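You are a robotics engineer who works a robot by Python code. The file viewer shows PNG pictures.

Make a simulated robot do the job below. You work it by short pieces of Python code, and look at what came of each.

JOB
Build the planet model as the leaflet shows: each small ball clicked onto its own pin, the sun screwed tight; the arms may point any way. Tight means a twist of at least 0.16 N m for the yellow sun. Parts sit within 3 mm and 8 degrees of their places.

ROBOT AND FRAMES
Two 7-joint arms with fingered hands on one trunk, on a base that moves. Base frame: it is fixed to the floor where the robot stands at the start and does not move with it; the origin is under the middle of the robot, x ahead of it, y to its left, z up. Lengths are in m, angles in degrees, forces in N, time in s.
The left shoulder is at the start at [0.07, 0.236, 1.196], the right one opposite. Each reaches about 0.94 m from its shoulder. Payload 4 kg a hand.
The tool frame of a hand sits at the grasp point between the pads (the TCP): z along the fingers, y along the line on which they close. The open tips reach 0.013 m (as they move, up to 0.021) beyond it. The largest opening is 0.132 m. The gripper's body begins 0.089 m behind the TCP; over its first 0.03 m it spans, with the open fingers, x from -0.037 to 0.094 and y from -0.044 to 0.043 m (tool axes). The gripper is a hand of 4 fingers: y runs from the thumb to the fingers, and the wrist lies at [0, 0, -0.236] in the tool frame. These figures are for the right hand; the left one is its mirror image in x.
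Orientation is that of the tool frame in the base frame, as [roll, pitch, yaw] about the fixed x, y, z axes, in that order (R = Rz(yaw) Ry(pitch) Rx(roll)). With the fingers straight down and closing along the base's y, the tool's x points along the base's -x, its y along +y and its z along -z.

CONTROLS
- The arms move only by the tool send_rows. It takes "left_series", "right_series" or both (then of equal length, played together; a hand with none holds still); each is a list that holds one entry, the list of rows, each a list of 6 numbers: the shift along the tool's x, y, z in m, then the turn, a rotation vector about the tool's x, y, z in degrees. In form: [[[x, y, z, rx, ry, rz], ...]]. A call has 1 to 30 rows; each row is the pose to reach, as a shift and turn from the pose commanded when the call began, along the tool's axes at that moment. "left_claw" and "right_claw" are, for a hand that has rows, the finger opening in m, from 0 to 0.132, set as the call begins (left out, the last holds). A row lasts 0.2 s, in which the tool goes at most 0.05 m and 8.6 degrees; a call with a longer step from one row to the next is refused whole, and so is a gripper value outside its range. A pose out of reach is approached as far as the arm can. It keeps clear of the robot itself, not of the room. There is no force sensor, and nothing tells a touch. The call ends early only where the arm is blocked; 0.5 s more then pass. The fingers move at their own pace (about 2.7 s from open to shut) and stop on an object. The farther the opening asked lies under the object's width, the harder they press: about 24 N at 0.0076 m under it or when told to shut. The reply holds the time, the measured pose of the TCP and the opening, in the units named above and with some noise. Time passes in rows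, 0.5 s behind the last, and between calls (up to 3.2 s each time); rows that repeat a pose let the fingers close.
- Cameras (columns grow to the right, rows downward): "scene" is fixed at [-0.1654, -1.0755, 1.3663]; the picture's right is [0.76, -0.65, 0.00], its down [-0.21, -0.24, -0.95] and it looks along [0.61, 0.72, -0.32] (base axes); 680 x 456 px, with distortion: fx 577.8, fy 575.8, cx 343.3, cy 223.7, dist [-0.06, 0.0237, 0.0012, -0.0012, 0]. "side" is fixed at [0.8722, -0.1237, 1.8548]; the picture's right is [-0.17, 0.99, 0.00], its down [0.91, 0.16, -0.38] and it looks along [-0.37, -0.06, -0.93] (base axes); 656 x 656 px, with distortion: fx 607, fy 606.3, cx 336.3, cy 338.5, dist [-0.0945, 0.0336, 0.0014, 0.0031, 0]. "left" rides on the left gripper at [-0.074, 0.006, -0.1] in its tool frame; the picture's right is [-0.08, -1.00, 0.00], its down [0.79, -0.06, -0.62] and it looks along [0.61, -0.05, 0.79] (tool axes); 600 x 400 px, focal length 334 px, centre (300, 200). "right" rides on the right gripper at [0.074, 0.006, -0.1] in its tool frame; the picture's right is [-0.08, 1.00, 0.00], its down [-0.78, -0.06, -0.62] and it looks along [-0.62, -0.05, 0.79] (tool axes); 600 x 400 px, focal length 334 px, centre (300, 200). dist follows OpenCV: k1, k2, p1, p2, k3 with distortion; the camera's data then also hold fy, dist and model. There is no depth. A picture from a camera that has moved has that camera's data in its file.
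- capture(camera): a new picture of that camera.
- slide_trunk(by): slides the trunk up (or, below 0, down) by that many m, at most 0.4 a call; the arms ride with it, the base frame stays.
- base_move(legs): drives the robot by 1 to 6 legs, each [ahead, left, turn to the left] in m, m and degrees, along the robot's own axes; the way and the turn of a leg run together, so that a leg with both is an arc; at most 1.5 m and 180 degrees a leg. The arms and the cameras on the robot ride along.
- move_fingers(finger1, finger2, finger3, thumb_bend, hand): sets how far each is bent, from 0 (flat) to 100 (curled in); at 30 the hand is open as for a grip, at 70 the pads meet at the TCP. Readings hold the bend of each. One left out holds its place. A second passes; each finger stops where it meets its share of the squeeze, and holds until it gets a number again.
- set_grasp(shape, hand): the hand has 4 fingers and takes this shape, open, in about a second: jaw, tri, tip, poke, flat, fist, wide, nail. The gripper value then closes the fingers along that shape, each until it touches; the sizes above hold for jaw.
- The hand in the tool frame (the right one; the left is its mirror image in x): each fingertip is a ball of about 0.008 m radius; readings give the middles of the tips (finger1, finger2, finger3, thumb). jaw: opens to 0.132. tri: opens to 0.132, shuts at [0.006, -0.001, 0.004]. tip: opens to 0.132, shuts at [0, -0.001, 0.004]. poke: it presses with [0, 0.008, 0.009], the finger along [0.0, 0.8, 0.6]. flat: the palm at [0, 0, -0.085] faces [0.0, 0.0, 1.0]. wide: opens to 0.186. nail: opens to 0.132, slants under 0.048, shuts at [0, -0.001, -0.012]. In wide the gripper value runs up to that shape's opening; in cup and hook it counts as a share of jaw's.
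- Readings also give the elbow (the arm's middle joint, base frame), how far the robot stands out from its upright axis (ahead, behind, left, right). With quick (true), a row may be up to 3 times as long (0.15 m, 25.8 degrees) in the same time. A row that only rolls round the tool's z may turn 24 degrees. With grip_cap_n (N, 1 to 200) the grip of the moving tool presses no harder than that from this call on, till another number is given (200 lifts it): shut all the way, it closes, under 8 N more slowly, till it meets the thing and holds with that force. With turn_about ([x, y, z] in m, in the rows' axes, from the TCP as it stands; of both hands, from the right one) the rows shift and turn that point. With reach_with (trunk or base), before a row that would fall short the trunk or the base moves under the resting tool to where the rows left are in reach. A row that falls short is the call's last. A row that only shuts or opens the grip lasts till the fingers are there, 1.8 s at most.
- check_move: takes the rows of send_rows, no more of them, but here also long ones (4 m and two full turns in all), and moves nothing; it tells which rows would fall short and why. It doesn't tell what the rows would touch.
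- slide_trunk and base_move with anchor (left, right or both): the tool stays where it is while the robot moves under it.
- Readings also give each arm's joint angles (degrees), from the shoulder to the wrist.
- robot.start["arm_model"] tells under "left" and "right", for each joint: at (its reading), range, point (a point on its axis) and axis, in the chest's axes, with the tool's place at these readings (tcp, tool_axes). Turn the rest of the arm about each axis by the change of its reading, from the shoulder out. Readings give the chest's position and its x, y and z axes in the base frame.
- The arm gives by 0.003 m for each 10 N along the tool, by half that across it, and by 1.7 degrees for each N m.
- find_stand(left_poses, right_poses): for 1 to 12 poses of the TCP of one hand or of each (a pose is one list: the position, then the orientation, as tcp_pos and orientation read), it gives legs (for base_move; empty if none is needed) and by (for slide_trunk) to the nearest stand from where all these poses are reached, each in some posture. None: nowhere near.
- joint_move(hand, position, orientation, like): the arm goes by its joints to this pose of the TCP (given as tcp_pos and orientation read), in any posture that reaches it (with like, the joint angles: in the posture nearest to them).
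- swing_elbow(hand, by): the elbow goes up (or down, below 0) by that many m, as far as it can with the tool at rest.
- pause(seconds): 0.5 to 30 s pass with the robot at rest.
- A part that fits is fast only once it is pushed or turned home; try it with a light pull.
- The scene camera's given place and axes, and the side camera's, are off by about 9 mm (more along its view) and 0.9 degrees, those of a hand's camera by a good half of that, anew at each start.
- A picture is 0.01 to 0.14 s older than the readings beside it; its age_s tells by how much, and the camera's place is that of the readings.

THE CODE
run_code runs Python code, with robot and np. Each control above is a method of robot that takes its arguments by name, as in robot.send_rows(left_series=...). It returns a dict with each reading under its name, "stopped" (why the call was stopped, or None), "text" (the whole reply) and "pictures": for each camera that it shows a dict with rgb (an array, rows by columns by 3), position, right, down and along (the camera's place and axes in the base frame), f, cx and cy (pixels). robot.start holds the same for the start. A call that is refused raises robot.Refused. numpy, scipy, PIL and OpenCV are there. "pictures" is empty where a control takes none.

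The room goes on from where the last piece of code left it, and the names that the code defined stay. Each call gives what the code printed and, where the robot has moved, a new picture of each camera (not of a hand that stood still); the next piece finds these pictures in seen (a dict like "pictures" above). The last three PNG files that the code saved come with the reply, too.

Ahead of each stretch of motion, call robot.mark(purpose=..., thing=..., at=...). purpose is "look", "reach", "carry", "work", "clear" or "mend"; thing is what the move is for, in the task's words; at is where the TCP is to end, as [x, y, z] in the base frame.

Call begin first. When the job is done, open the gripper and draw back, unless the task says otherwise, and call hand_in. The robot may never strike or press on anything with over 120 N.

Request:
begin()

```text
The code runs in /workdir/runs/start0.
t: 0.0
left_tcp_pos: [0.5187, -0.0327, 1.1794]
left_orientation: [179.9, -0.1, 180.0]
left_gripper_width: 0.1318
left_shape: jaw
left_bend: [30.0, 30.0, 30.0, 30.0]
left_fingertips: [[-0.0237, 0.0738, 0.0053], [0.0002, 0.0743, 0.0055], [0.0232, 0.0743, 0.005], [0.0001, -0.077, 0.0038]]
left_joint angles: [140.2, -4.6, -116.2, 70.2, -83.6, 56.5, -114.2]
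left_elbow: [0.2992, 0.1799, 1.4533]
right_tcp_pos: [0.4518, -0.5045, 1.16]
right_orientation: [179.9, -0.2, -180.0]
right_gripper_width: 0.132
right_shape: jaw
right_bend: [30.0, 30.0, 30.0, 30.0]
right_fingertips: [[0.023, 0.0737, 0.0055], [-0.0002, 0.0736, 0.0049], [-0.0223, 0.0742, 0.0053], [-0.0002, -0.0748, 0.0047]]
right_joint angles: [-11.0, 140.1, 8.1, 90.0, -81.1, 48.7, 12.9]
right_elbow: [0.1497, -0.4558, 1.4545]
trunk travel left (down, up): [-0.675, 0.265]
robot x, y, heading: [-0.0008, 0.0021, -0.0]
stands out: [0.619, 0.288, 0.296, 0.592]
chest position: [0.0041, -0.0028, 1.196]
chest axes: [[1.0, 0.0, -0.0031], [0.0, 1.0, 0.0018], [0.0031, -0.0018, 1.0]]
at 0 s; pictures: scene, right, left, side
```

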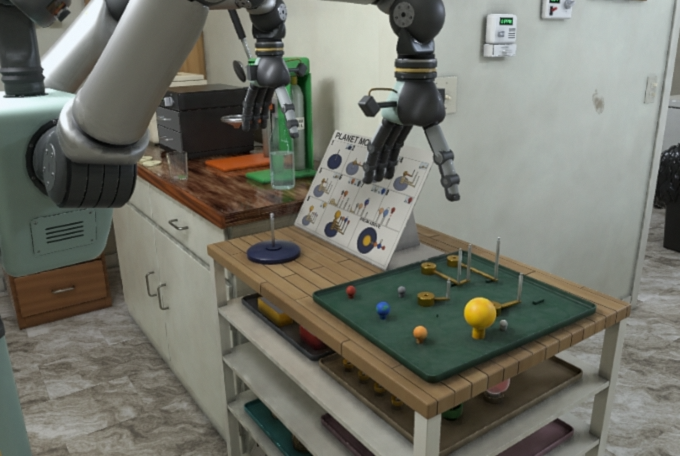

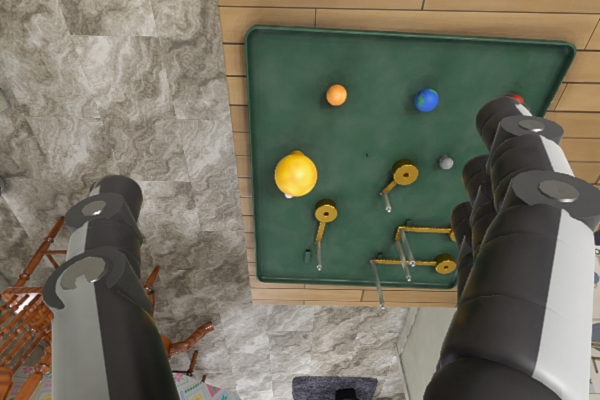

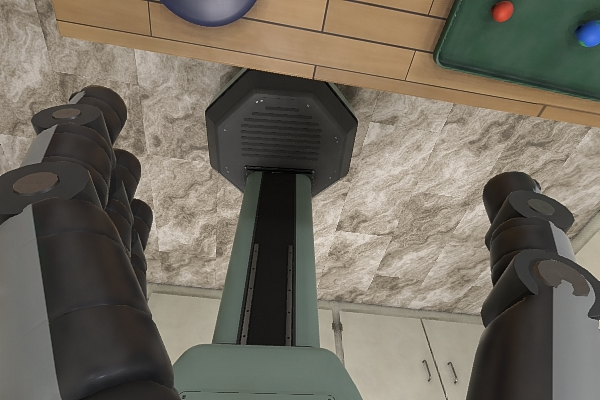

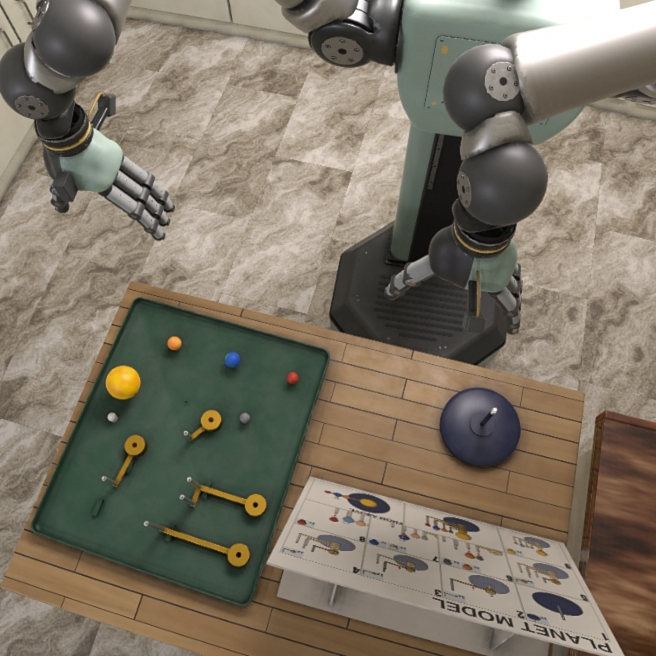

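```python
import cv2, os
from PIL import Image
S=robot.start
print(S.keys())
for k,v in S['pictures'].items():
    print(k,{a:(b if a!='rgb' else b.shape) for a,b in v.items()})
print(S['arm_model'])
def crop(p,x0,y0,x1,y1,s,name,rot=0):
    im=p['rgb'] if isinstance(p,dict) else p
    c=im[y0:y1,x0:x1]
    c=cv2.resize(c,None,fx=s,fy=s,interpolation=cv2.INTER_CUBIC)
    if rot: c=np.rot90(c,rot)
    Image.fromarray(np.ascontiguousarray(c)).save(name)
P0=S['pictures']
crop(P0['scene'],285,120,445,280,6,'a.png')
crop(P0['side'],255,465,635,656,4,'b.png',2)
crop(P0['side'],20,285,340,615,4,'c.png')
```

```text
dict_keys(['stopped', 'text', 't', 'left_tcp_pos', 'left_orientation', 'left_gripper_width', 'left_shape', 'left_bend', 'left_fingertips', 'left_joint angles', 'left_elbow', 'right_tcp_pos', 'right_orientation', 'right_gripper_width', 'right_shape', 'right_bend', 'right_fingertips', 'right_joint angles', 'right_elbow', 'trunk travel left (down, up)', 'robot x, y, heading', 'stands out', 'chest position', 'chest axes', 'pictures', 'arm_model'])
scene {'position': array([-0.1654, -1.0755,  1.3663]), 'right': array([ 0.7626, -0.6469,  0.    ]), 'down': array([-0.2069, -0.2439, -0.9475]), 'along': array([ 0.6129,  0.7225, -0.3198]), 'f': 577.8, 'cx': 343.3, 'cy': 223.7, 'fy': 575.8, 'dist': array([-0.06  ,  0.0237,  0.0012, -0.0012,  0.    ]), 'model': 'radial', 'age_s': 0.076, 'rgb': (456, 680, 3)}
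right {'position': array([ 0.3764, -0.4991,  1.2588]), 'right': array([ 7.74e-02,  9.97e-01, -1.00e-04]), 'down': array([ 0.7863, -0.061 ,  0.6148]), 'along': array([ 0.613 , -0.0477, -0.7886]), 'f': 333.9, 'cx': 300.0, 'cy': 200.0, 'age_s': 0.078, 'rgb': (400, 600, 3)}
left {'position': array([ 0.5921, -0.0262,  1.279 ]), 'right': array([ 0.0769, -0.997 , -0.001 ]), 'down': array([-0.7843, -0.0611,  0.6175]), 'along': array([-0.6157, -0.0466, -0.7866]), 'f': 333.9, 'cx': 300.0, 'cy': 200.0, 'age_s': 0.079, 'rgb': (400, 600, 3)}
side {'position': array([ 0.8722, -0.1237,  1.8548]), 'right': array([-0.1687,  0.9857,  0.    ]), 'down': array([ 0.9122,  0.1562, -0.3788]), 'along': array([-0.3733, -0.0639, -0.9255]), 'f': 607.0, 'cx': 336.3, 'cy': 338.5, 'fy': 606.3, 'dist': array([-0.0945,  0.0336,  0.0014,  0.0031,  0.    ]), 'model': 'radial', 'age_s': 0.084, 'rgb': (656, 656, 3)}
{'left': {'at': [140.17, -4.63, -116.22, 70.21, -83.64, 56.51, -114.2], 'range': [[-66.0, 170.0], [-23.0, 147.0], [-147.0, 147.0], [2.0, 144.0], [-84.0, 84.0], [-115.0, 115.0], [-172.0, 172.0]], 'point': [[0.0663, 0.1645, 0.0002], [0.0663, 0.2377, 0.0], [0.1326, 0.2295, 0.08], [0.2965, 0.1821, 0.2561], [0.45, -0.0542, 0.2666], [0.5099, -0.0274, 0.2235], [0.5102, -0.0276, 0.1685]], 'axis': [[0.0, -1.0, 0.0018], [-0.7699, 0.0012, 0.6381], [-0.636, 0.0793, -0.7676], [0.7135, 0.4394, -0.5458], [-0.499, -0.2283, -0.836], [-0.4098, 0.9122, -0.0045], [-0.0052, 0.0026, 1.0]], 'slides': [False, False, False, False, False, False, False], 'tcp': [0.5111, -0.0281, -0.0128], 'tool_axes': [[-1.0, 0.0001, -0.0052], [0.0001, 1.0, -0.0026], [0.0052, -0.0026, -1.0]]}, 'right': {'at': [-11.03, 140.06, 8.11, 89.97, -81.09, 48.73, 12.95], 'range': [[-66.0, 170.0], [-23.0, 147.0], [-147.0, 147.0], [2.0, 144.0], [-84.0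, 84.0], [-115.0, 115.0], [-172.0, 172.0]], 'point': [[0.0663, -0.1601, 0.0008], [0.0663, -0.2333, 0.0009], [0.0814, -0.3001, 0.0795], [0.1475, -0.4524, 0.2598], [0.4293, -0.4424, 0.2562], [0.4427, -0.5, 0.2047], [0.443, -0.5002, 0.1497]], 'axis': [[0.0, -1.0, 0.0018], [-0.9821, 0.0004, 0.1884], [0.1444, -0.6406, 0.7542], [-0.0189, 0.7602, 0.6494], [0.1439, -0.6407, 0.7542], [0.9746, 0.2241, 0.0044], [0.0052, -0.0028, -1.0]], 'slides': [False, False, False, False, False, False, False], 'tcp': [0.444, -0.5007, -0.0317], 'tool_axes': [[-1.0, 0.0, -0.0052], [0.0, 1.0, -0.0028], [0.0052, -0.0028, -1.0]]}}
at 0 s; pictures: a.png, b.png, c.png
```

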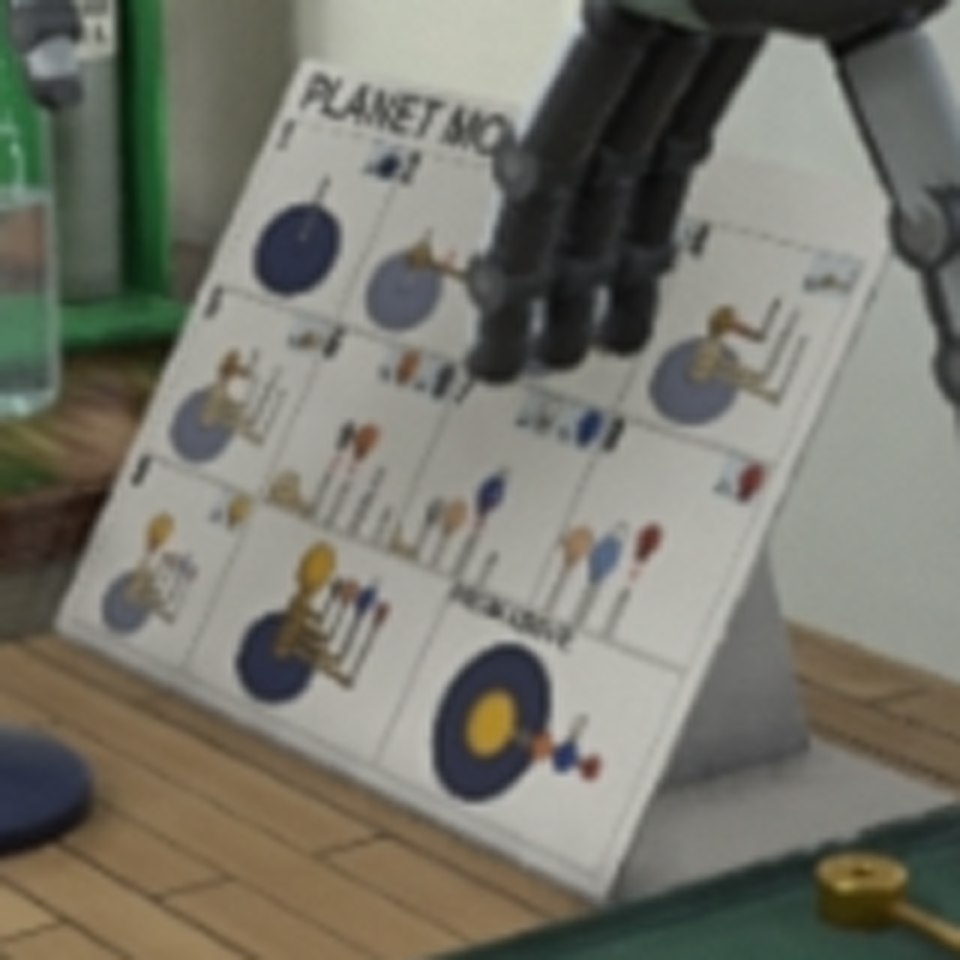

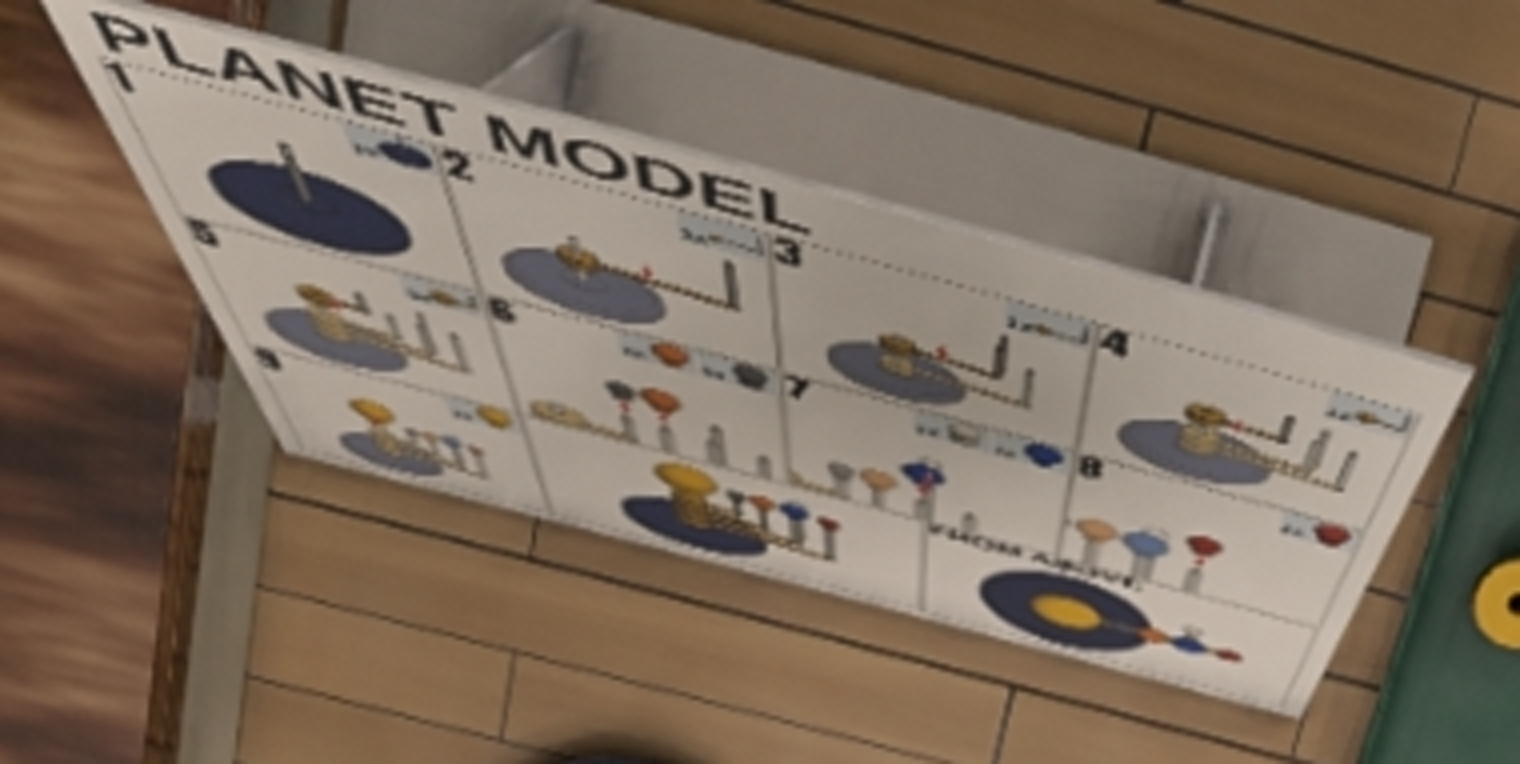

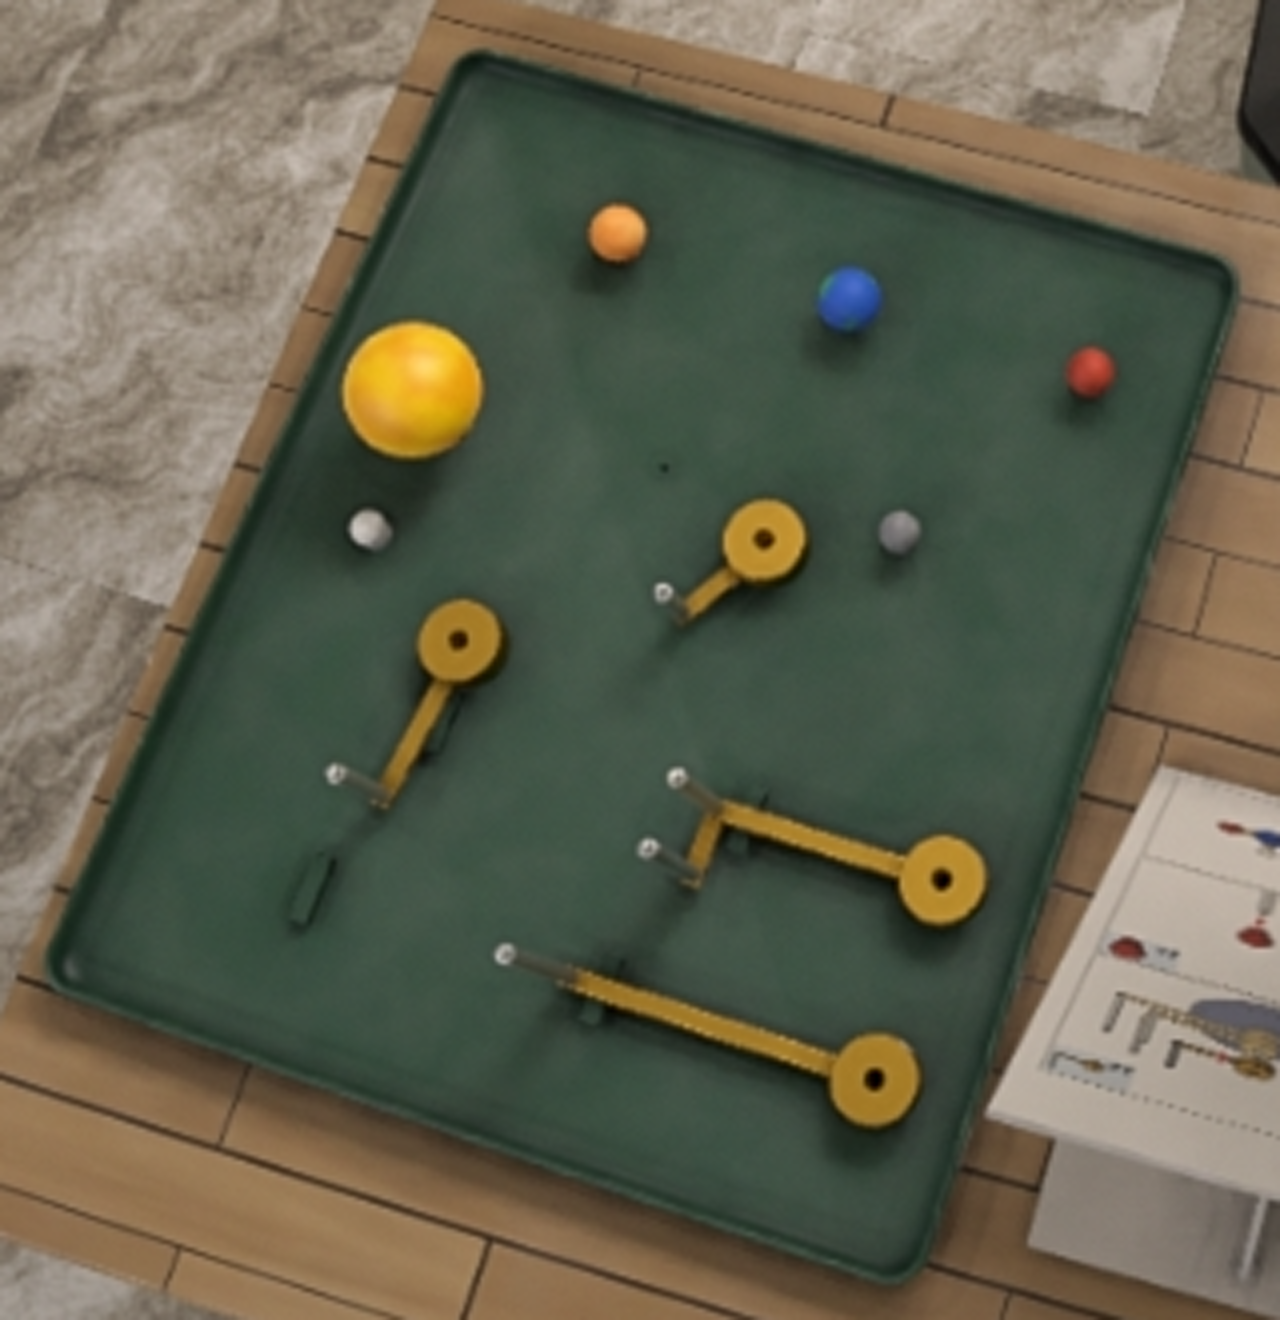

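```python
def avg(cam,n=8):
    ps=[robot.capture(camera=cam)['pictures'][cam] for i in range(n)]
    p=dict(ps[-1]); p['rgb']=np.clip(np.mean([q['rgb'].astype(float) for q in ps],0)+.5,0,255).astype(np.uint8)
    for k in ('position','right','down','along'):
        p[k]=np.mean([q[k] for q in ps],0)
    return p
A0={c:avg(c,6) for c in ('scene','side','right','left')}
def rect(p,pts,W,H,name):
    M=cv2.getPerspectiveTransform(np.float32(pts),np.float32([[0,0],[W,0],[W,H],[0,H]]))
    o=cv2.warpPerspective(p['rgb'],M,(W,H),flags=cv2.INTER_LANCZOS4)
    Image.fromarray(o).save(name)
rect(A0['side'],[[626,660],[267,564],[310,477],[564,543]],1400,1000,'a.png')
rect(A0['scene'],[[335,130],[433,162],[386,270],[294,225]],1400,1000,'b.png')
crop(A0['scene'],310,220,610,390,5,'c.png')
```

```text
at 0 s; pictures: a.png, b.png, c.png
```

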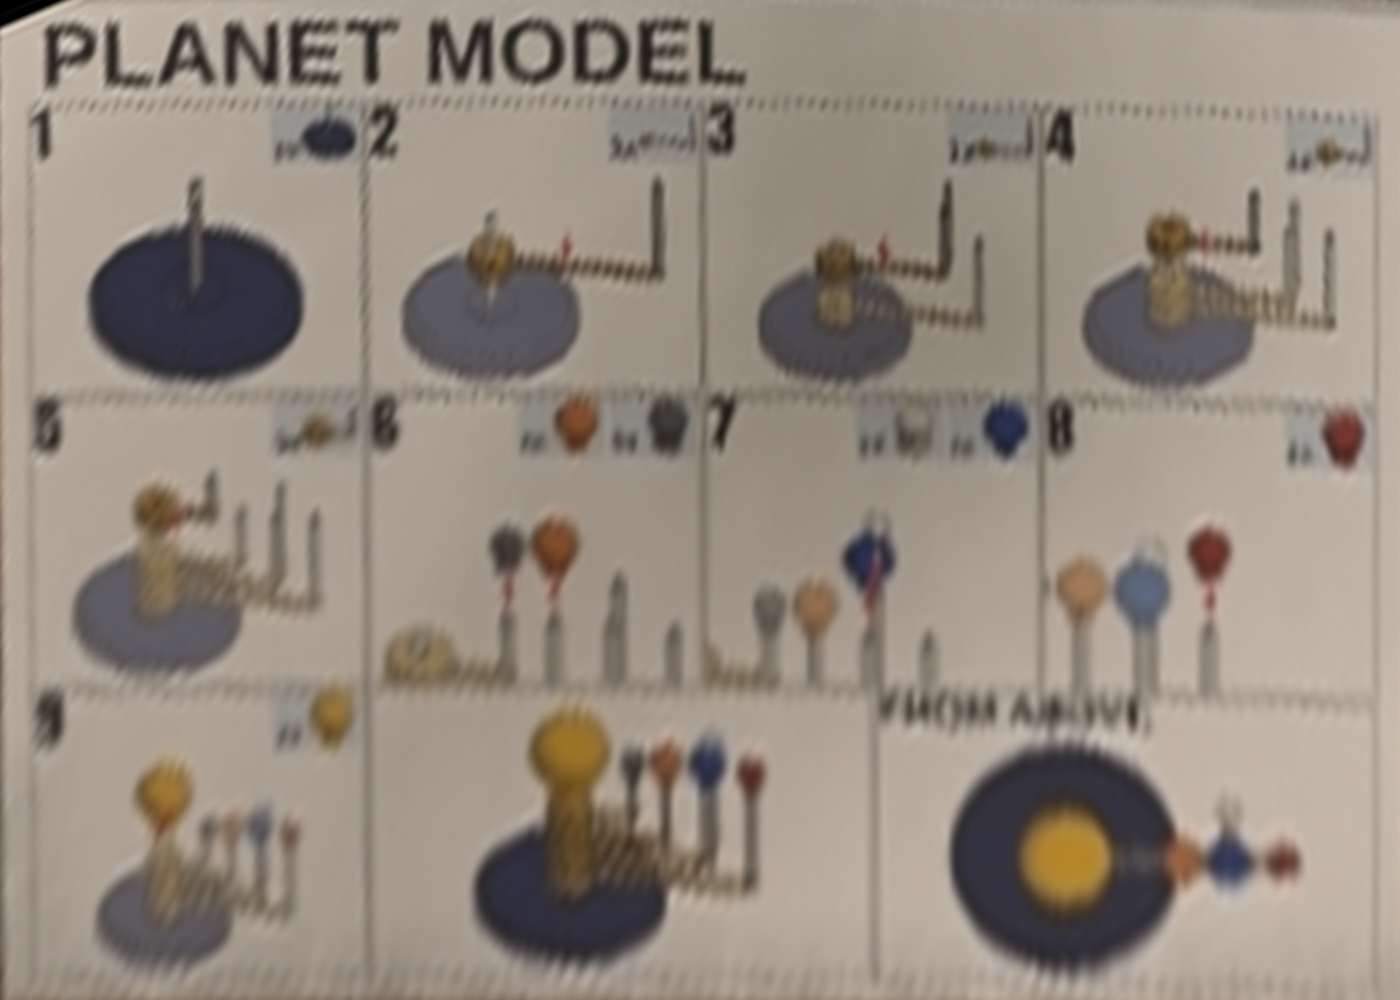

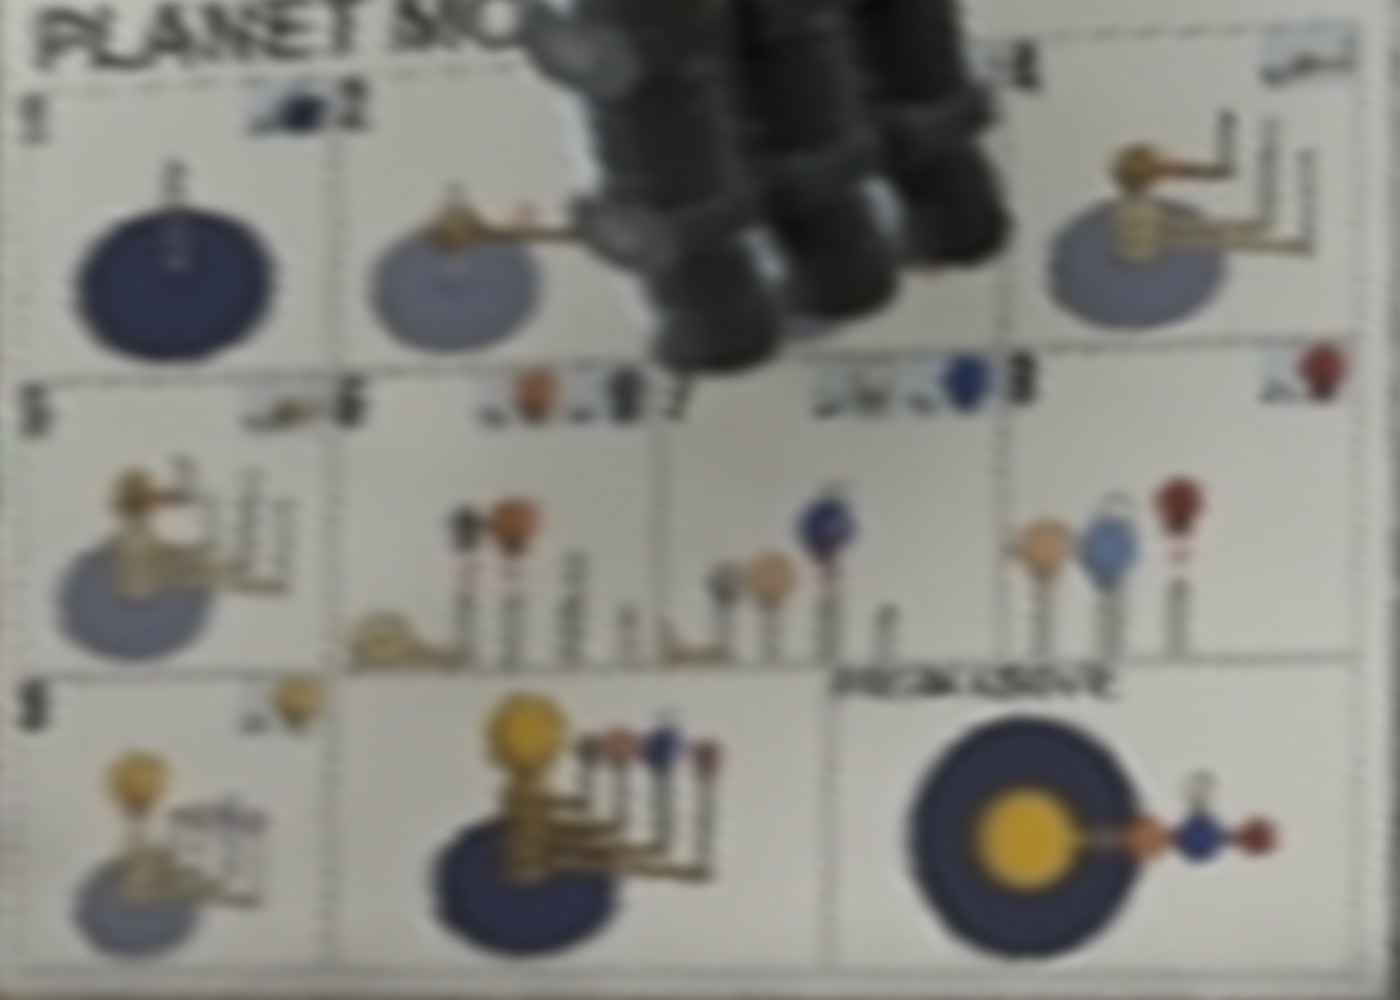

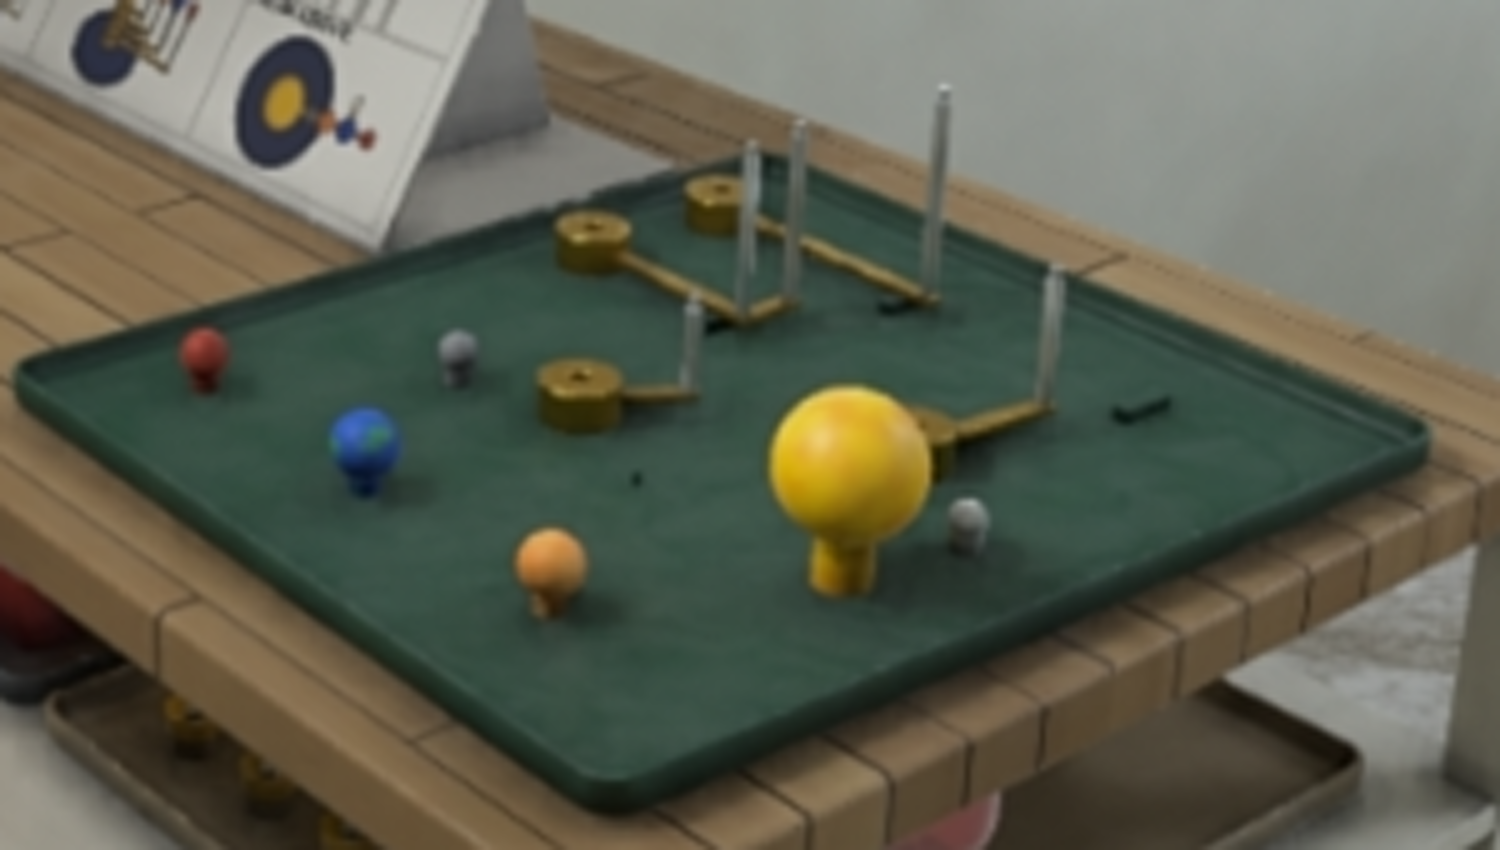

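```python
crop(A0['right'],255,70,535,320,5,'a.png')
crop(A0['side'],430,375,530,475,10,'b.png')
crop(A0['scene'],235,200,315,275,12,'c.png')
```

```text
at 0 s; pictures: a.png, b.png, c.png
```

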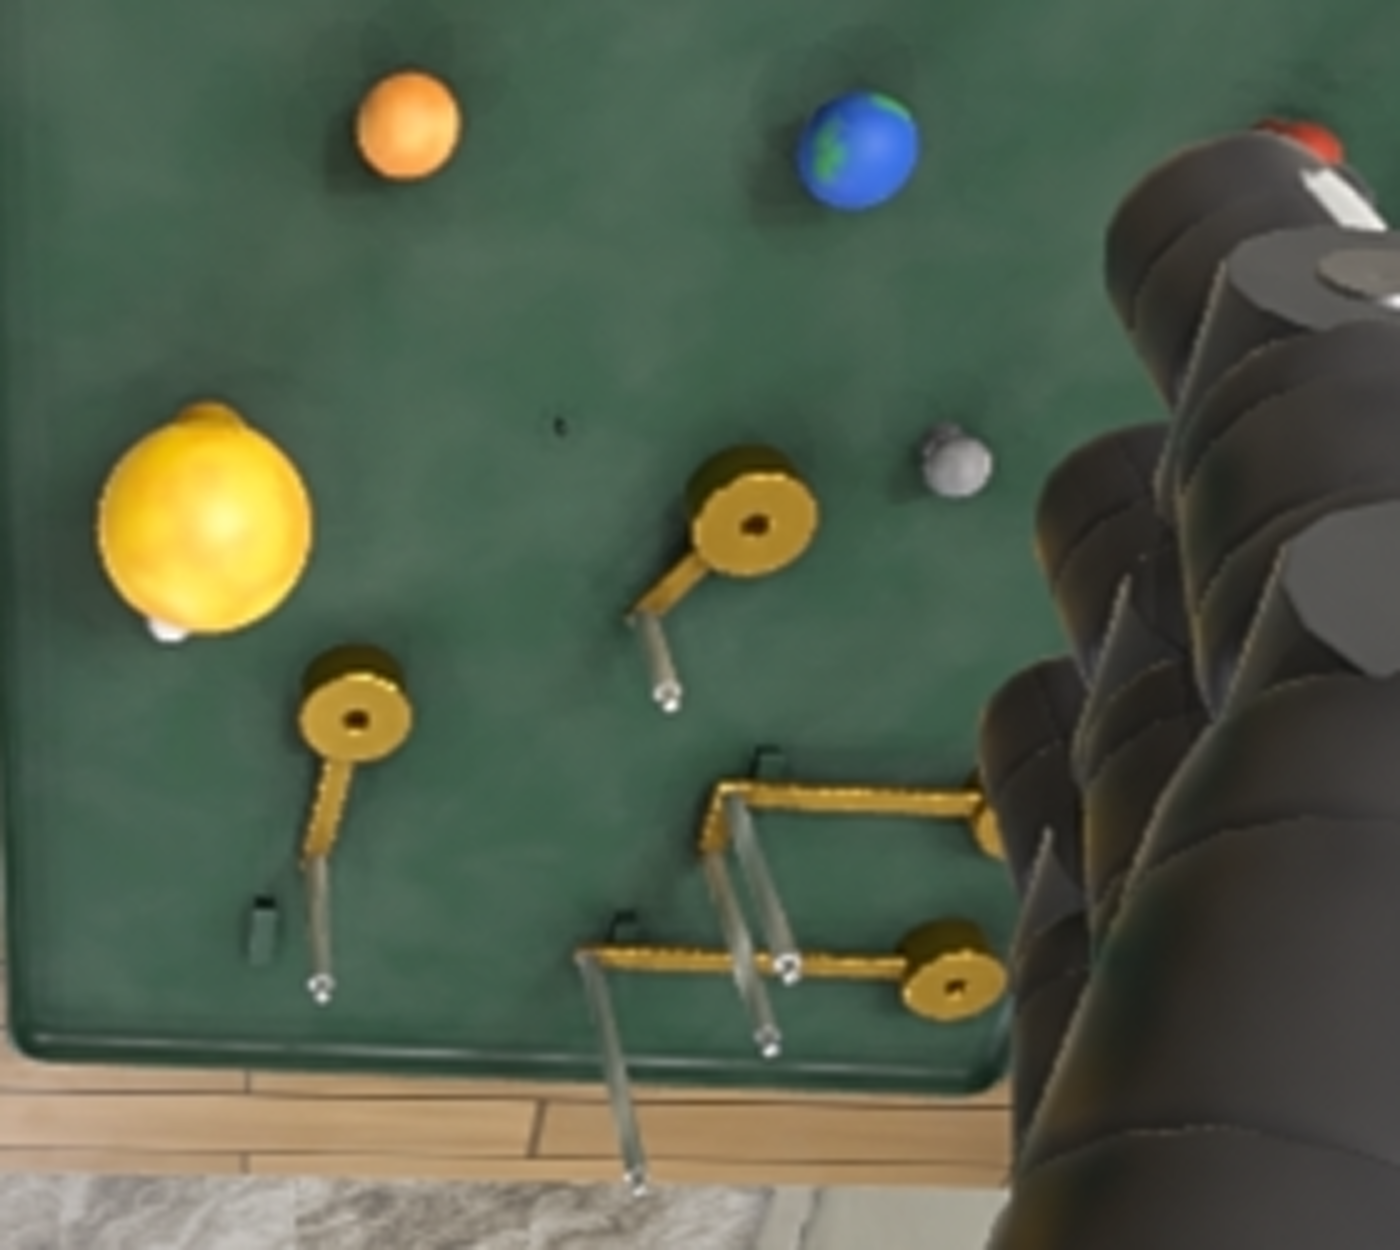

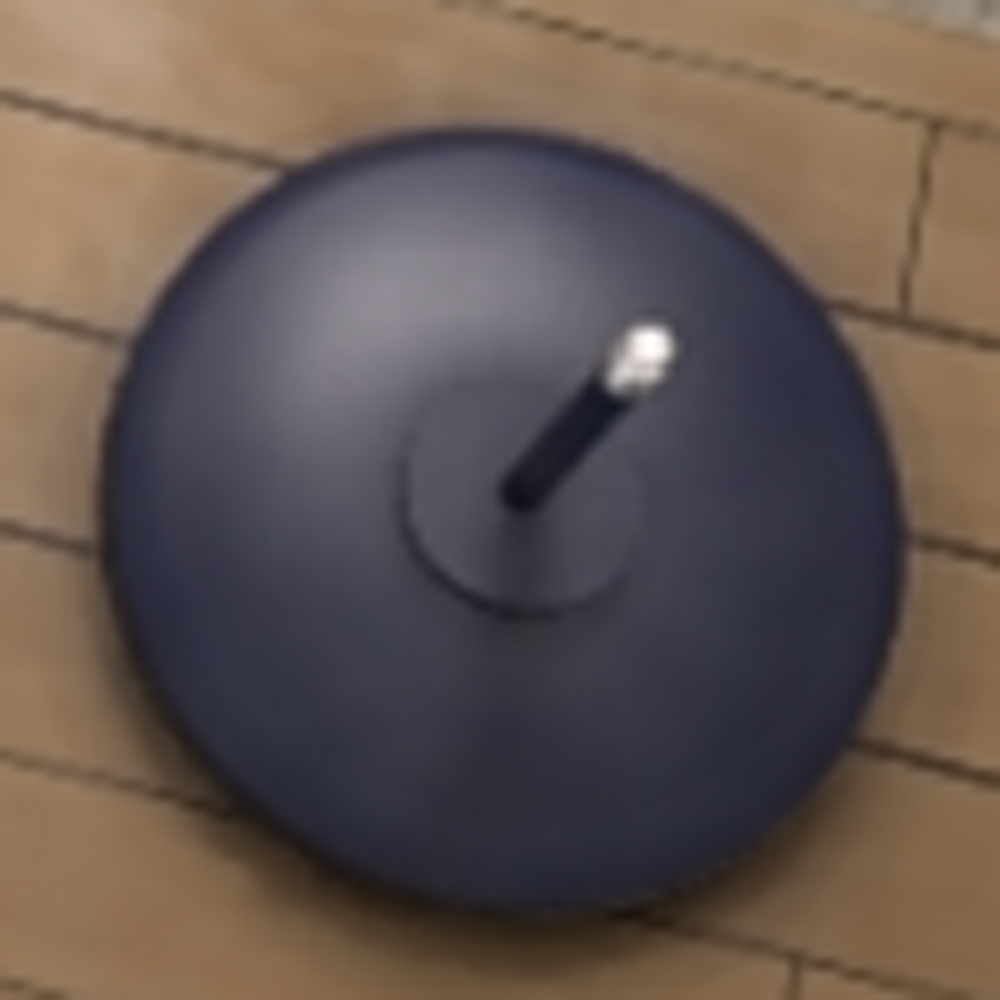

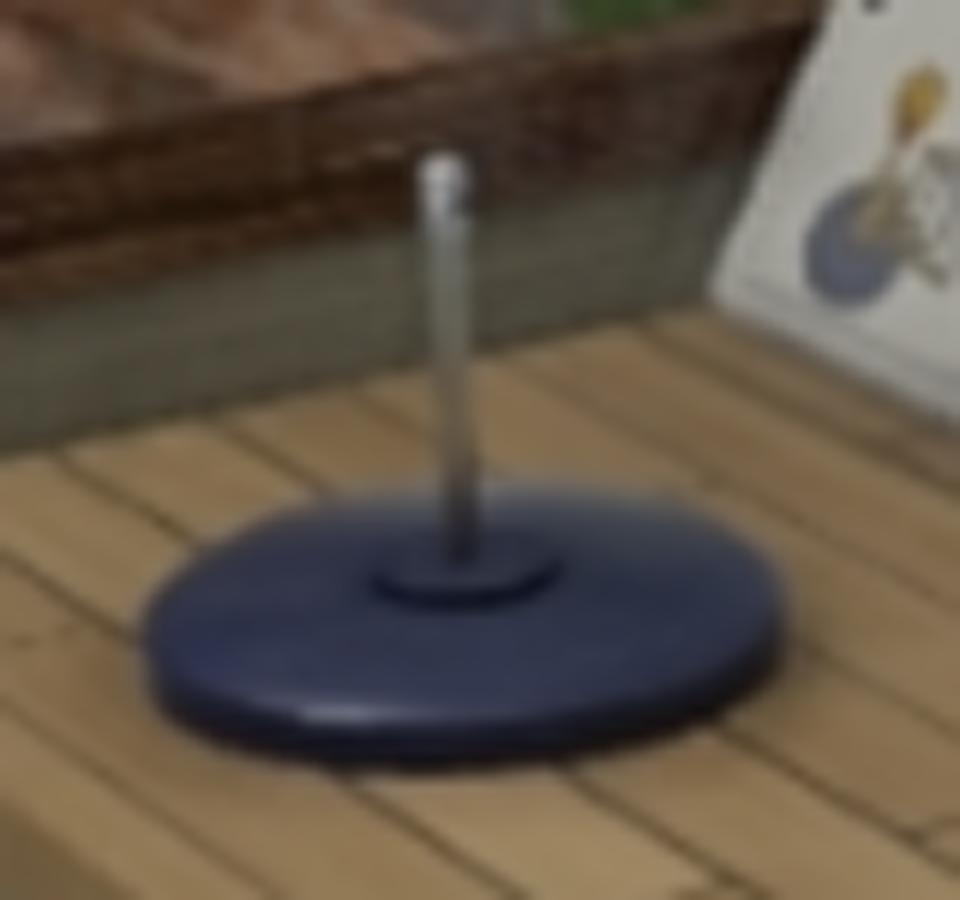

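```python
from scipy.spatial.transform import Rotation as Rot
from scipy.optimize import least_squares
np.set_printoptions(precision=4,suppress=True,linewidth=160)
def camR(p):
    R=np.array([p['right'],p['down'],p['along']]).T
    U,_,Vt=np.linalg.svd(R); return U@Vt
def proj(p,X,d=None):
    R=camR(p); c=np.array(p['position'],float)
    if d is not None:
        c=c+R@d[:3]; R=R@Rot.from_rotvec(d[3:6]).as_matrix()
    X=np.atleast_2d(X); q=(X-c)@R
    x=q[:,0]/q[:,2]; y=q[:,1]/q[:,2]
    if 'dist' in p and p['dist'] is not None:
        k1,k2,p1,p2,k3=p['dist']; r2=x*x+y*y; f=1+k1*r2+k2*r2*r2+k3*r2**3
        x,y=x*f+2*p1*x*y+p2*(r2+2*x*x), y*f+p1*(r2+2*y*y)+2*p2*x*y
    return np.stack([p['f']*x+p['cx'],p.get('fy',p['f'])*y+p['cy']],1)
def ray(p,uv,d=None):
    R=camR(p); c=np.array(p['position'],float)
    if d is not None:
        c=c+R@d[:3]; R=R@Rot.from_rotvec(d[3:6]).as_matrix()
    x0=(uv[0]-p['cx'])/p['f']; y0=(uv[1]-p['cy'])/p.get('fy',p['f']); x,y=x0,y0
    if 'dist' in p and p['dist'] is not None:
        k1,k2,p1,p2,k3=p['dist']
        for i in range(12):
            r2=x*x+y*y; f=1+k1*r2+k2*r2*r2+k3*r2**3
            x,y=(x0-2*p1*x*y-p2*(r2+2*x*x))/f,(y0-p1*(r2+2*y*y)-2*p2*x*y)/f
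    v=R@np.array([x,y,1.]); return c,v/np.linalg.norm(v)
def onz(p,uv,z,d=None):
    c,v=ray(p,uv,d); return c+v*(z-c[2])/v[2]
def tri(rs):
    A=np.zeros((3,3)); b=np.zeros(3)
    for c,v in rs:
        M=np.eye(3)-np.outer(v,v); A+=M; b+=M@c
    return np.linalg.solve(A,b)
OBS=[]
def add(cam,p,x0,y0,s,D,sig=0.4):
    for k,(u,v) in D.items(): OBS.append((cam,p,k,np.array([x0+u/s,y0+v/s]),sig))
add('side',A0['side'],20,285,4,dict(orange=(618,233),blue=(850,299),red=(1090,372),sun=(413,390),moon=(369,528),grey=(899,532),h1=(764,539),h2=(458,639),h3=(941,879),h4=(874,1078),p1=(660,592),p2=(333,772),p3=(674,776),pm=(645,847),p4=(502,953)))
add('scene',A0['scene'],310,220,5,dict(red=(204,352),blue=(365,443),orange=(551,564),grey=(458,350),sun=(850,466),moon=(968,518),h1=(580,377),h3=(594,226),h4=(720,188),p1=(695,291),p2=(1056,264),p3=(753,141),pm=(801,118),p4=(944,86)))
add('right',A0['right'],255,70,5,dict(orange=(408,125),blue=(858,150),sun=(205,524),grey=(957,465),h1=(755,524),h2=(356,719),h4=(955,986),p1=(670,705),p2=(322,996),p3=(791,976),pm=(771,1049),p4=(640,1189)))
add('left',A0['left'],0,0,1,dict(red=(503,11.5),blue=(590,33)),0.8)
add('side',A0['side'],430,375,10,dict(ptop=(648,348),pbot=(521,493)))
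add('scene',A0['scene'],235,200,12,dict(ptop=(442,165),pbot=(461,562)))
CAMS=['scene','side','right','left']
def BA(OBS,verbose=True,extra=None):
    names=sorted({o[2] for o in OBS if sum(q[2]==o[2] for q in OBS)>1})
    ob=[o for o in OBS if o[2] in names]
    X0=np.array([tri([ray(o[1],o[3]) for o in ob if o[2]==n]) for n in names])
    sp={'scene':[.005,.005,.009]+[.009]*3,'side':[.005,.005,.009]+[.009]*3,'right':[.003]*3+[.005]*3,'left':[.003]*3+[.005]*3}
    def f(x):
        D={c:x[6*i:6*i+6] for i,c in enumerate(CAMS)}; X=dict(zip(names,x[24:].reshape(-1,3)))
        r=[(proj(o[1],X[o[2]],D[o[0]])[0]-o[3])/o[4] for o in ob]
        r+= [D[c]/np.array(sp[c]) for c in CAMS]
        if extra: r.append(np.array(extra(X,D)))
        return np.concatenate(r)
    s=least_squares(f,np.concatenate([np.zeros(24),X0.ravel()]),x_scale=0.001,loss='soft_l1')
    x=s.x; D={c:x[6*i:6*i+6] for i,c in enumerate(CAMS)}; X=dict(zip(names,x[24:].reshape(-1,3)))
    C=np.linalg.inv(s.jac.T@s.jac); sd=np.sqrt(np.diag(C))
    if verbose:
        for c in CAMS: print(c,D[c][:3]*1000,np.degrees(D[c][3:]))
        for i,n in enumerate(names): print(n,X[n],'sd',sd[24+3*i:27+3*i]*1000,[ (o[0],np.round(proj(o[1],X[n],D[o[0]])[0]-o[3],1).tolist()) for o in ob if o[2]==n])
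    return X,D
def ex(X,D):
    return [(X['h1'][2]-X[k][2])/.0004 for k in('h2','h3','h4')]+list((X['ptop'][:2]-X['pbot'][:2])/.0005)
X,D=BA(OBS,extra=ex)
```

```text
scene [ 1.5712 -0.0451  3.8259] [ 0.2951 -0.166   0.6073]
side [-1.1714 -0.7022 13.8248] [0.1982 0.2186 0.1018]
right [-1.1147 -1.5496 -2.1536] [ 0.383  -0.2514 -0.2436]
left [-1.405  -1.7928 -1.7839] [ 0.1442  0.0305 -0.0605]
blue [ 0.5361 -0.3604  0.8623] sd [3.1349 3.022  4.2608] [('side', [0.0, 0.2]), ('scene', [-0.1, 0.1]), ('right', [0.0, -0.0]), ('left', [0.4, 0.3])]
grey [ 0.6319 -0.3174  0.8571] sd [3.4493 3.1321 4.4252] [('side', [0.2, -0.1]), ('scene', [0.1, -0.0]), ('right', [-0.1, 0.0])]
h1 [ 0.6454 -0.3723  0.8605] sd [3.4283 3.1049 4.5002] [('side', [-0.0, -0.1]), ('scene', [-0.0, -0.3]), ('right', [-0.0, 0.0])]
h2 [ 0.7092 -0.4877  0.8606] sd [3.7236 3.3952 4.4947] [('side', [0.2, 0.1]), ('right', [-0.2, -0.1])]
h3 [ 0.7686 -0.27    0.8605] sd [4.0672 3.3307 4.521 ] [('side', [-0.0, -0.0]), ('scene', [-0.0, -0.1])]
h4 [ 0.8473 -0.2794  0.8607] sd [4.5093 3.4731 4.5608] [('side', [0.2, 0.1]), ('scene', [0.2, -0.1]), ('right', [-0.2, -0.3])]
moon [ 0.6691 -0.5418  0.8549] sd [3.5988 3.4541 4.3656] [('side', [-0.1, 0.0]), ('scene', [-0.1, 0.0])]
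orange [ 0.5224 -0.4694  0.8606] sd [3.0821 3.091  4.2657] [('side', [0.0, 0.1]), ('scene', [0.1, -0.1]), ('right', [-0.0, -0.1])]
p1 [ 0.6817 -0.3998  0.8953] sd [3.5329 3.0963 4.1907] [('side', [-0.1, -0.1]), ('scene', [0.1, 0.3]), ('right', [0.2, 0.1])]
p2 [ 0.7765 -0.5028  0.9132] sd [3.9497 3.3876 4.1909] [('side', [-0.1, 0.0]), ('scene', [-0.0, -0.0]), ('right', [0.1, -0.1])]
p3 [ 0.7563 -0.3664  0.9316] sd [3.8225 3.1218 4.113 ] [('side', [-0.0, -0.0]), ('scene', [-0.1, 0.1]), ('right', [0.0, 0.1])]
p4 [ 0.8313 -0.4077  0.9495] sd [4.1855 3.2582 4.1618] [('side', [-0.1, 0.0]), ('scene', [-0.1, 0.0]), ('right', [0.0, -0.0])]
pbot [0.5767 0.0747 0.8568] sd [3.827  4.5627 5.2813] [('side', [-0.1, -0.1]), ('scene', [-0.0, -0.0])]
pm [ 0.7841 -0.3696  0.9356] sd [3.9588 3.1664 4.1543] [('side', [-0.1, -0.0]), ('scene', [-0.1, 0.3]), ('right', [0.1, 0.1])]
ptop [0.5766 0.0747 0.944 ] sd [3.7999 4.5283 4.8408] [('side', [-0.0, 0.2]), ('scene', [-0.2, -0.1])]
red [ 0.5495 -0.2523  0.8591] sd [3.2002 3.1235 4.4955] [('side', [-0.1, -0.3]), ('scene', [0.2, -0.0]), ('left', [-0.6, -0.4])]
sun [ 0.6154 -0.5264  0.889 ] sd [3.2937 3.2594 4.1053] [('side', [0.2, 0.0]), ('scene', [0.0, -0.1]), ('right', [-0.1, 0.0])]
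at 0 s; pictures: none, as the robot has not moved
```

```python
def dist(cam,P): 
    p=A0[cam]; return (P-p['position'])@p['along']
for n,dpx in dict(orange=102,blue=118,sun=213,grey=68,h1=125,h2=112).items():
    print(n,'dia right',dpx/5*dist('right',X[n])/334*1000)
for n,dpx in dict(orange=59,blue=64,red=48,sun=139,grey=42,moon=37,h1=82,h4=90).items():
    print(n,'dia side',dpx/4*dist('side',X[n])/607*1000)
for n,dpx in dict(orange=71,blue=71,red=48,sun=160,grey=40,moon=39,h1=86).items():
    print(n,'dia scene',dpx/5*dist('scene',X[n])/577*1000)
print('base dia',800/10*dist('side',X['pbot']-[0,0,.015])/607, 645/12*dist('scene',X['pbot'])/577)
print('post',45/12*dist('scene',X['pbot'])/577,'hole',20/4*dist('side',X['h4'])/607)
def T2(a,b): return tri([ray(A0['scene'],a,D['scene']),ray(A0['side'],b,D['side'])])
print('table corner',T2((207,247),(585,394)),T2((430,404),(131,282)),T2((630,307),(2,584)))
print('leaflet',T2((335,130),(626,660)),T2((433,162),(267,564)),T2((386,270),(310,477)),T2((294,225),(564,543)))
# z of bottoms in the scene view
def zat(cam,p,uv,xy):
    c,v=ray(p,uv,D[cam]); t=((xy-c[:2])@v[:2])/(v[:2]@v[:2]); return c+t*v
for n,uv in dict(orange=(549,609),blue=(365,488),red=(205,386),grey=(457,381),sun=(843,582),moon=(966,547),h1=(580,415),p1=(689,392),p2=(1045,405),p4=(930,299),p3=(743,318)).items():
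    print(n,zat('scene',A0['scene'],(310+uv[0]/5,220+uv[1]/5),X[n][:2]))
print('neck sun',66/5*dist('scene',X['sun'])/577,'neck orange',34/5*dist('scene',X['orange'])/577,'pin',20/5*dist('scene',X['p2'])/577)
for a,b in (('h1','p1'),('h2','p2'),('h3','p3'),('h4','p4'),('p3','pm')):
    d=X[b]-X[a]; print(a,b,np.hypot(*d[:2]),np.degrees(np.arctan2(d[1],d[0])),d[2])
```

```text
orange dia right 24.55949783706588
blue dia right 28.545494535187096
sun dia right 56.046364713785344
grey dia right 18.92410866898946
h1 dia right 35.395497323949265
h2 dia right 34.70617663953021
orange dia side 26.06954407844867
blue dia side 27.918099254611796
red dia side 20.761275154893987
sun dia side 58.13380156250736
grey dia side 17.73896899160191
moon dia side 15.664548989535545
h1 dia side 34.47347426784553
h4 dia side 34.817624659905704
orange dia scene 25.13106006439491
blue dia scene 27.263181403144777
red dia scene 19.883944833126193
sun dia scene 57.007751997079076
grey dia scene 16.627051053279125
moon dia scene 14.336881115537654
h1 dia scene 34.77899669222912
base dia 0.13643129330466044 0.13496395709383893
post 0.009416090029802716 hole 0.007737249924423489
table corner [0.4849 0.257  0.8287] [ 0.4064 -0.5956  0.8347] [ 0.9617 -0.6499  0.8307]
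leaflet [0.8938 0.2098 1.0993] [ 0.8526 -0.2056  1.0775] [ 0.7076 -0.1936  0.8415] [0.746  0.2243 0.8397]
orange [ 0.5222 -0.4693  0.8424]
blue [ 0.5364 -0.3607  0.8432]
red [ 0.5494 -0.2522  0.8435]
grey [ 0.6317 -0.3172  0.8428]
sun [ 0.6157 -0.5269  0.8422]
moon [ 0.6693 -0.5422  0.843 ]
h1 [ 0.6458 -0.3728  0.8428]
p1 [ 0.6813 -0.3994  0.8512]
p2 [ 0.7771 -0.5036  0.8518]
p4 [ 0.8321 -0.4089  0.8507]
p3 [ 0.7565 -0.3665  0.8504]
neck sun 0.023515697698795118 neck orange 0.012034592143513056 pin 0.007875255373562685
h1 p1 0.04557236168129579 -37.190993539166215 0.03473600040753355
h2 p2 0.06895299316214519 -12.57757418719276 0.05261765350979597
h3 p3 0.09715091844237363 -97.25796757181877 0.07108146201489063
h4 p4 0.1292997852789811 -97.094223974365 0.08879186188800137
p3 pm 0.027984957788052732 -6.700529485120371 0.0040014365798936025
at 0 s; pictures: none, as the robot has not moved
```

```python
rs=[robot.capture(camera='right') for i in range(12)]
print(rs[0].keys()); print(rs[0]['text'])
if 'right_tcp_pos' in rs[0]:
    print(np.mean([r['right_tcp_pos'] for r in rs],0),np.std([r['right_tcp_pos'] for r in rs],0),np.std([r['right_orientation'][1] for r in rs]))
print(np.std([r['pictures']['right']['position'] for r in rs],0),np.std([r['pictures']['right']['along'] for r in rs],0))
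print('counter corner',T2((221,218),(604,411)))
for uv in [(205,110),(247,70),(330,82),(357,120),(348,172),(212,165)]:
    print('base',uv,[onz(A0['left'],uv,z,D['left']) for z in (0.1,0.2)])
for uv in [(330,310),(341,254),(350,332),(478,362),(505,345)]:
    print('base side',uv,[onz(A0['side'],uv,z,D['side']) for z in (0.1,0.2)])
print('bottle',[onz(A0['scene'],(282,186),z,D['scene']) for z in (0.9,0.93)],'glass',onz(A0['scene'],(178,177),0.92,D['scene']))
def Rdown(az):
    a=np.radians(az); x=np.array([np.cos(a),np.sin(a),0]); z=np.array([0,0,-1.]); return np.array([x,np.cross(z,x),z]).T
def rpy(R): return Rot.from_matrix(R).as_euler('xyz',degrees=True)
def Rof(o): return Rot.from_euler('xyz',o,degrees=True).as_matrix()
def pose(p,R): return [float(v) for v in list(p)+list(rpy(R))]
rp=[pose([0.847,-0.279,0.863],Rdown(-97)),pose([0.847,-0.279,1.0],Rdown(-97)),pose([0.577,0.075,0.98],Rdown(-90)),pose([0.577,0.075,0.875],Rdown(-90)),pose([0.709,-0.488,0.863],Rdown(167)),pose([0.522,-0.469,0.87],Rdown(-120))]
print(robot.find_stand(right_poses=rp))
crop(A0['scene'],100,40,460,456,3,'a.png')
```

```text
dict_keys(['stopped', 'text', 'taken', 'pictures'])
taken
[0. 0. 0.] [0. 0. 0.]
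counter corner [0.5354 0.2623 0.8978]
base (205, 110) [array([0.0701, 0.2887, 0.1   ]), array([0.1145, 0.2622, 0.2   ])]
base (247, 70) [array([0.2271, 0.1309, 0.1   ]), array([0.2582, 0.1177, 0.2   ])]
base (330, 82) [array([ 0.2087, -0.159 ,  0.1   ]), array([ 0.2414, -0.1476,  0.2   ])]
base (357, 120) [array([ 0.0752, -0.2795,  0.1   ]), array([ 0.1192, -0.2579,  0.2   ])]
base (348, 172) [array([-0.1589, -0.2845,  0.1   ]), array([-0.095 , -0.2625,  0.2   ])]
base (212, 165) [array([-0.1691,  0.2829,  0.1   ]), array([-0.1043,  0.2568,  0.2   ])]
base side (330, 310) [array([ 0.0625, -0.2761,  0.1   ]), array([ 0.1086, -0.2675,  0.2   ])]
base side (341, 254) [array([-0.1452, -0.2752,  0.1   ]), array([-0.0871, -0.2666,  0.2   ])]
base side (350, 332) [array([ 0.1268, -0.2017,  0.1   ]), array([ 0.1693, -0.1974,  0.2   ])]
base side (478, 362) [array([0.16  , 0.2013, 0.1   ]), array([0.2006, 0.1825, 0.2   ])]
base side (505, 345) [array([0.0895, 0.2805, 0.1   ]), array([0.1341, 0.2572, 0.2   ])]
bottle [array([0.8454, 0.4233, 0.9   ]), array([0.7805, 0.3268, 0.93  ])] glass [0.6171 0.6941 0.92  ]
{'stopped': None, 'text': 'legs: [[0.15, 0.0, 0.0], [0.0, 0.0, 15.0]]\nby: 0.0', 'legs': [[0.15, 0.0, 0.0], [0.0, 0.0, 15.0]], 'by': 0.0, 'pictures': {}}
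at 0 s; pictures: scene, side, a.png
```

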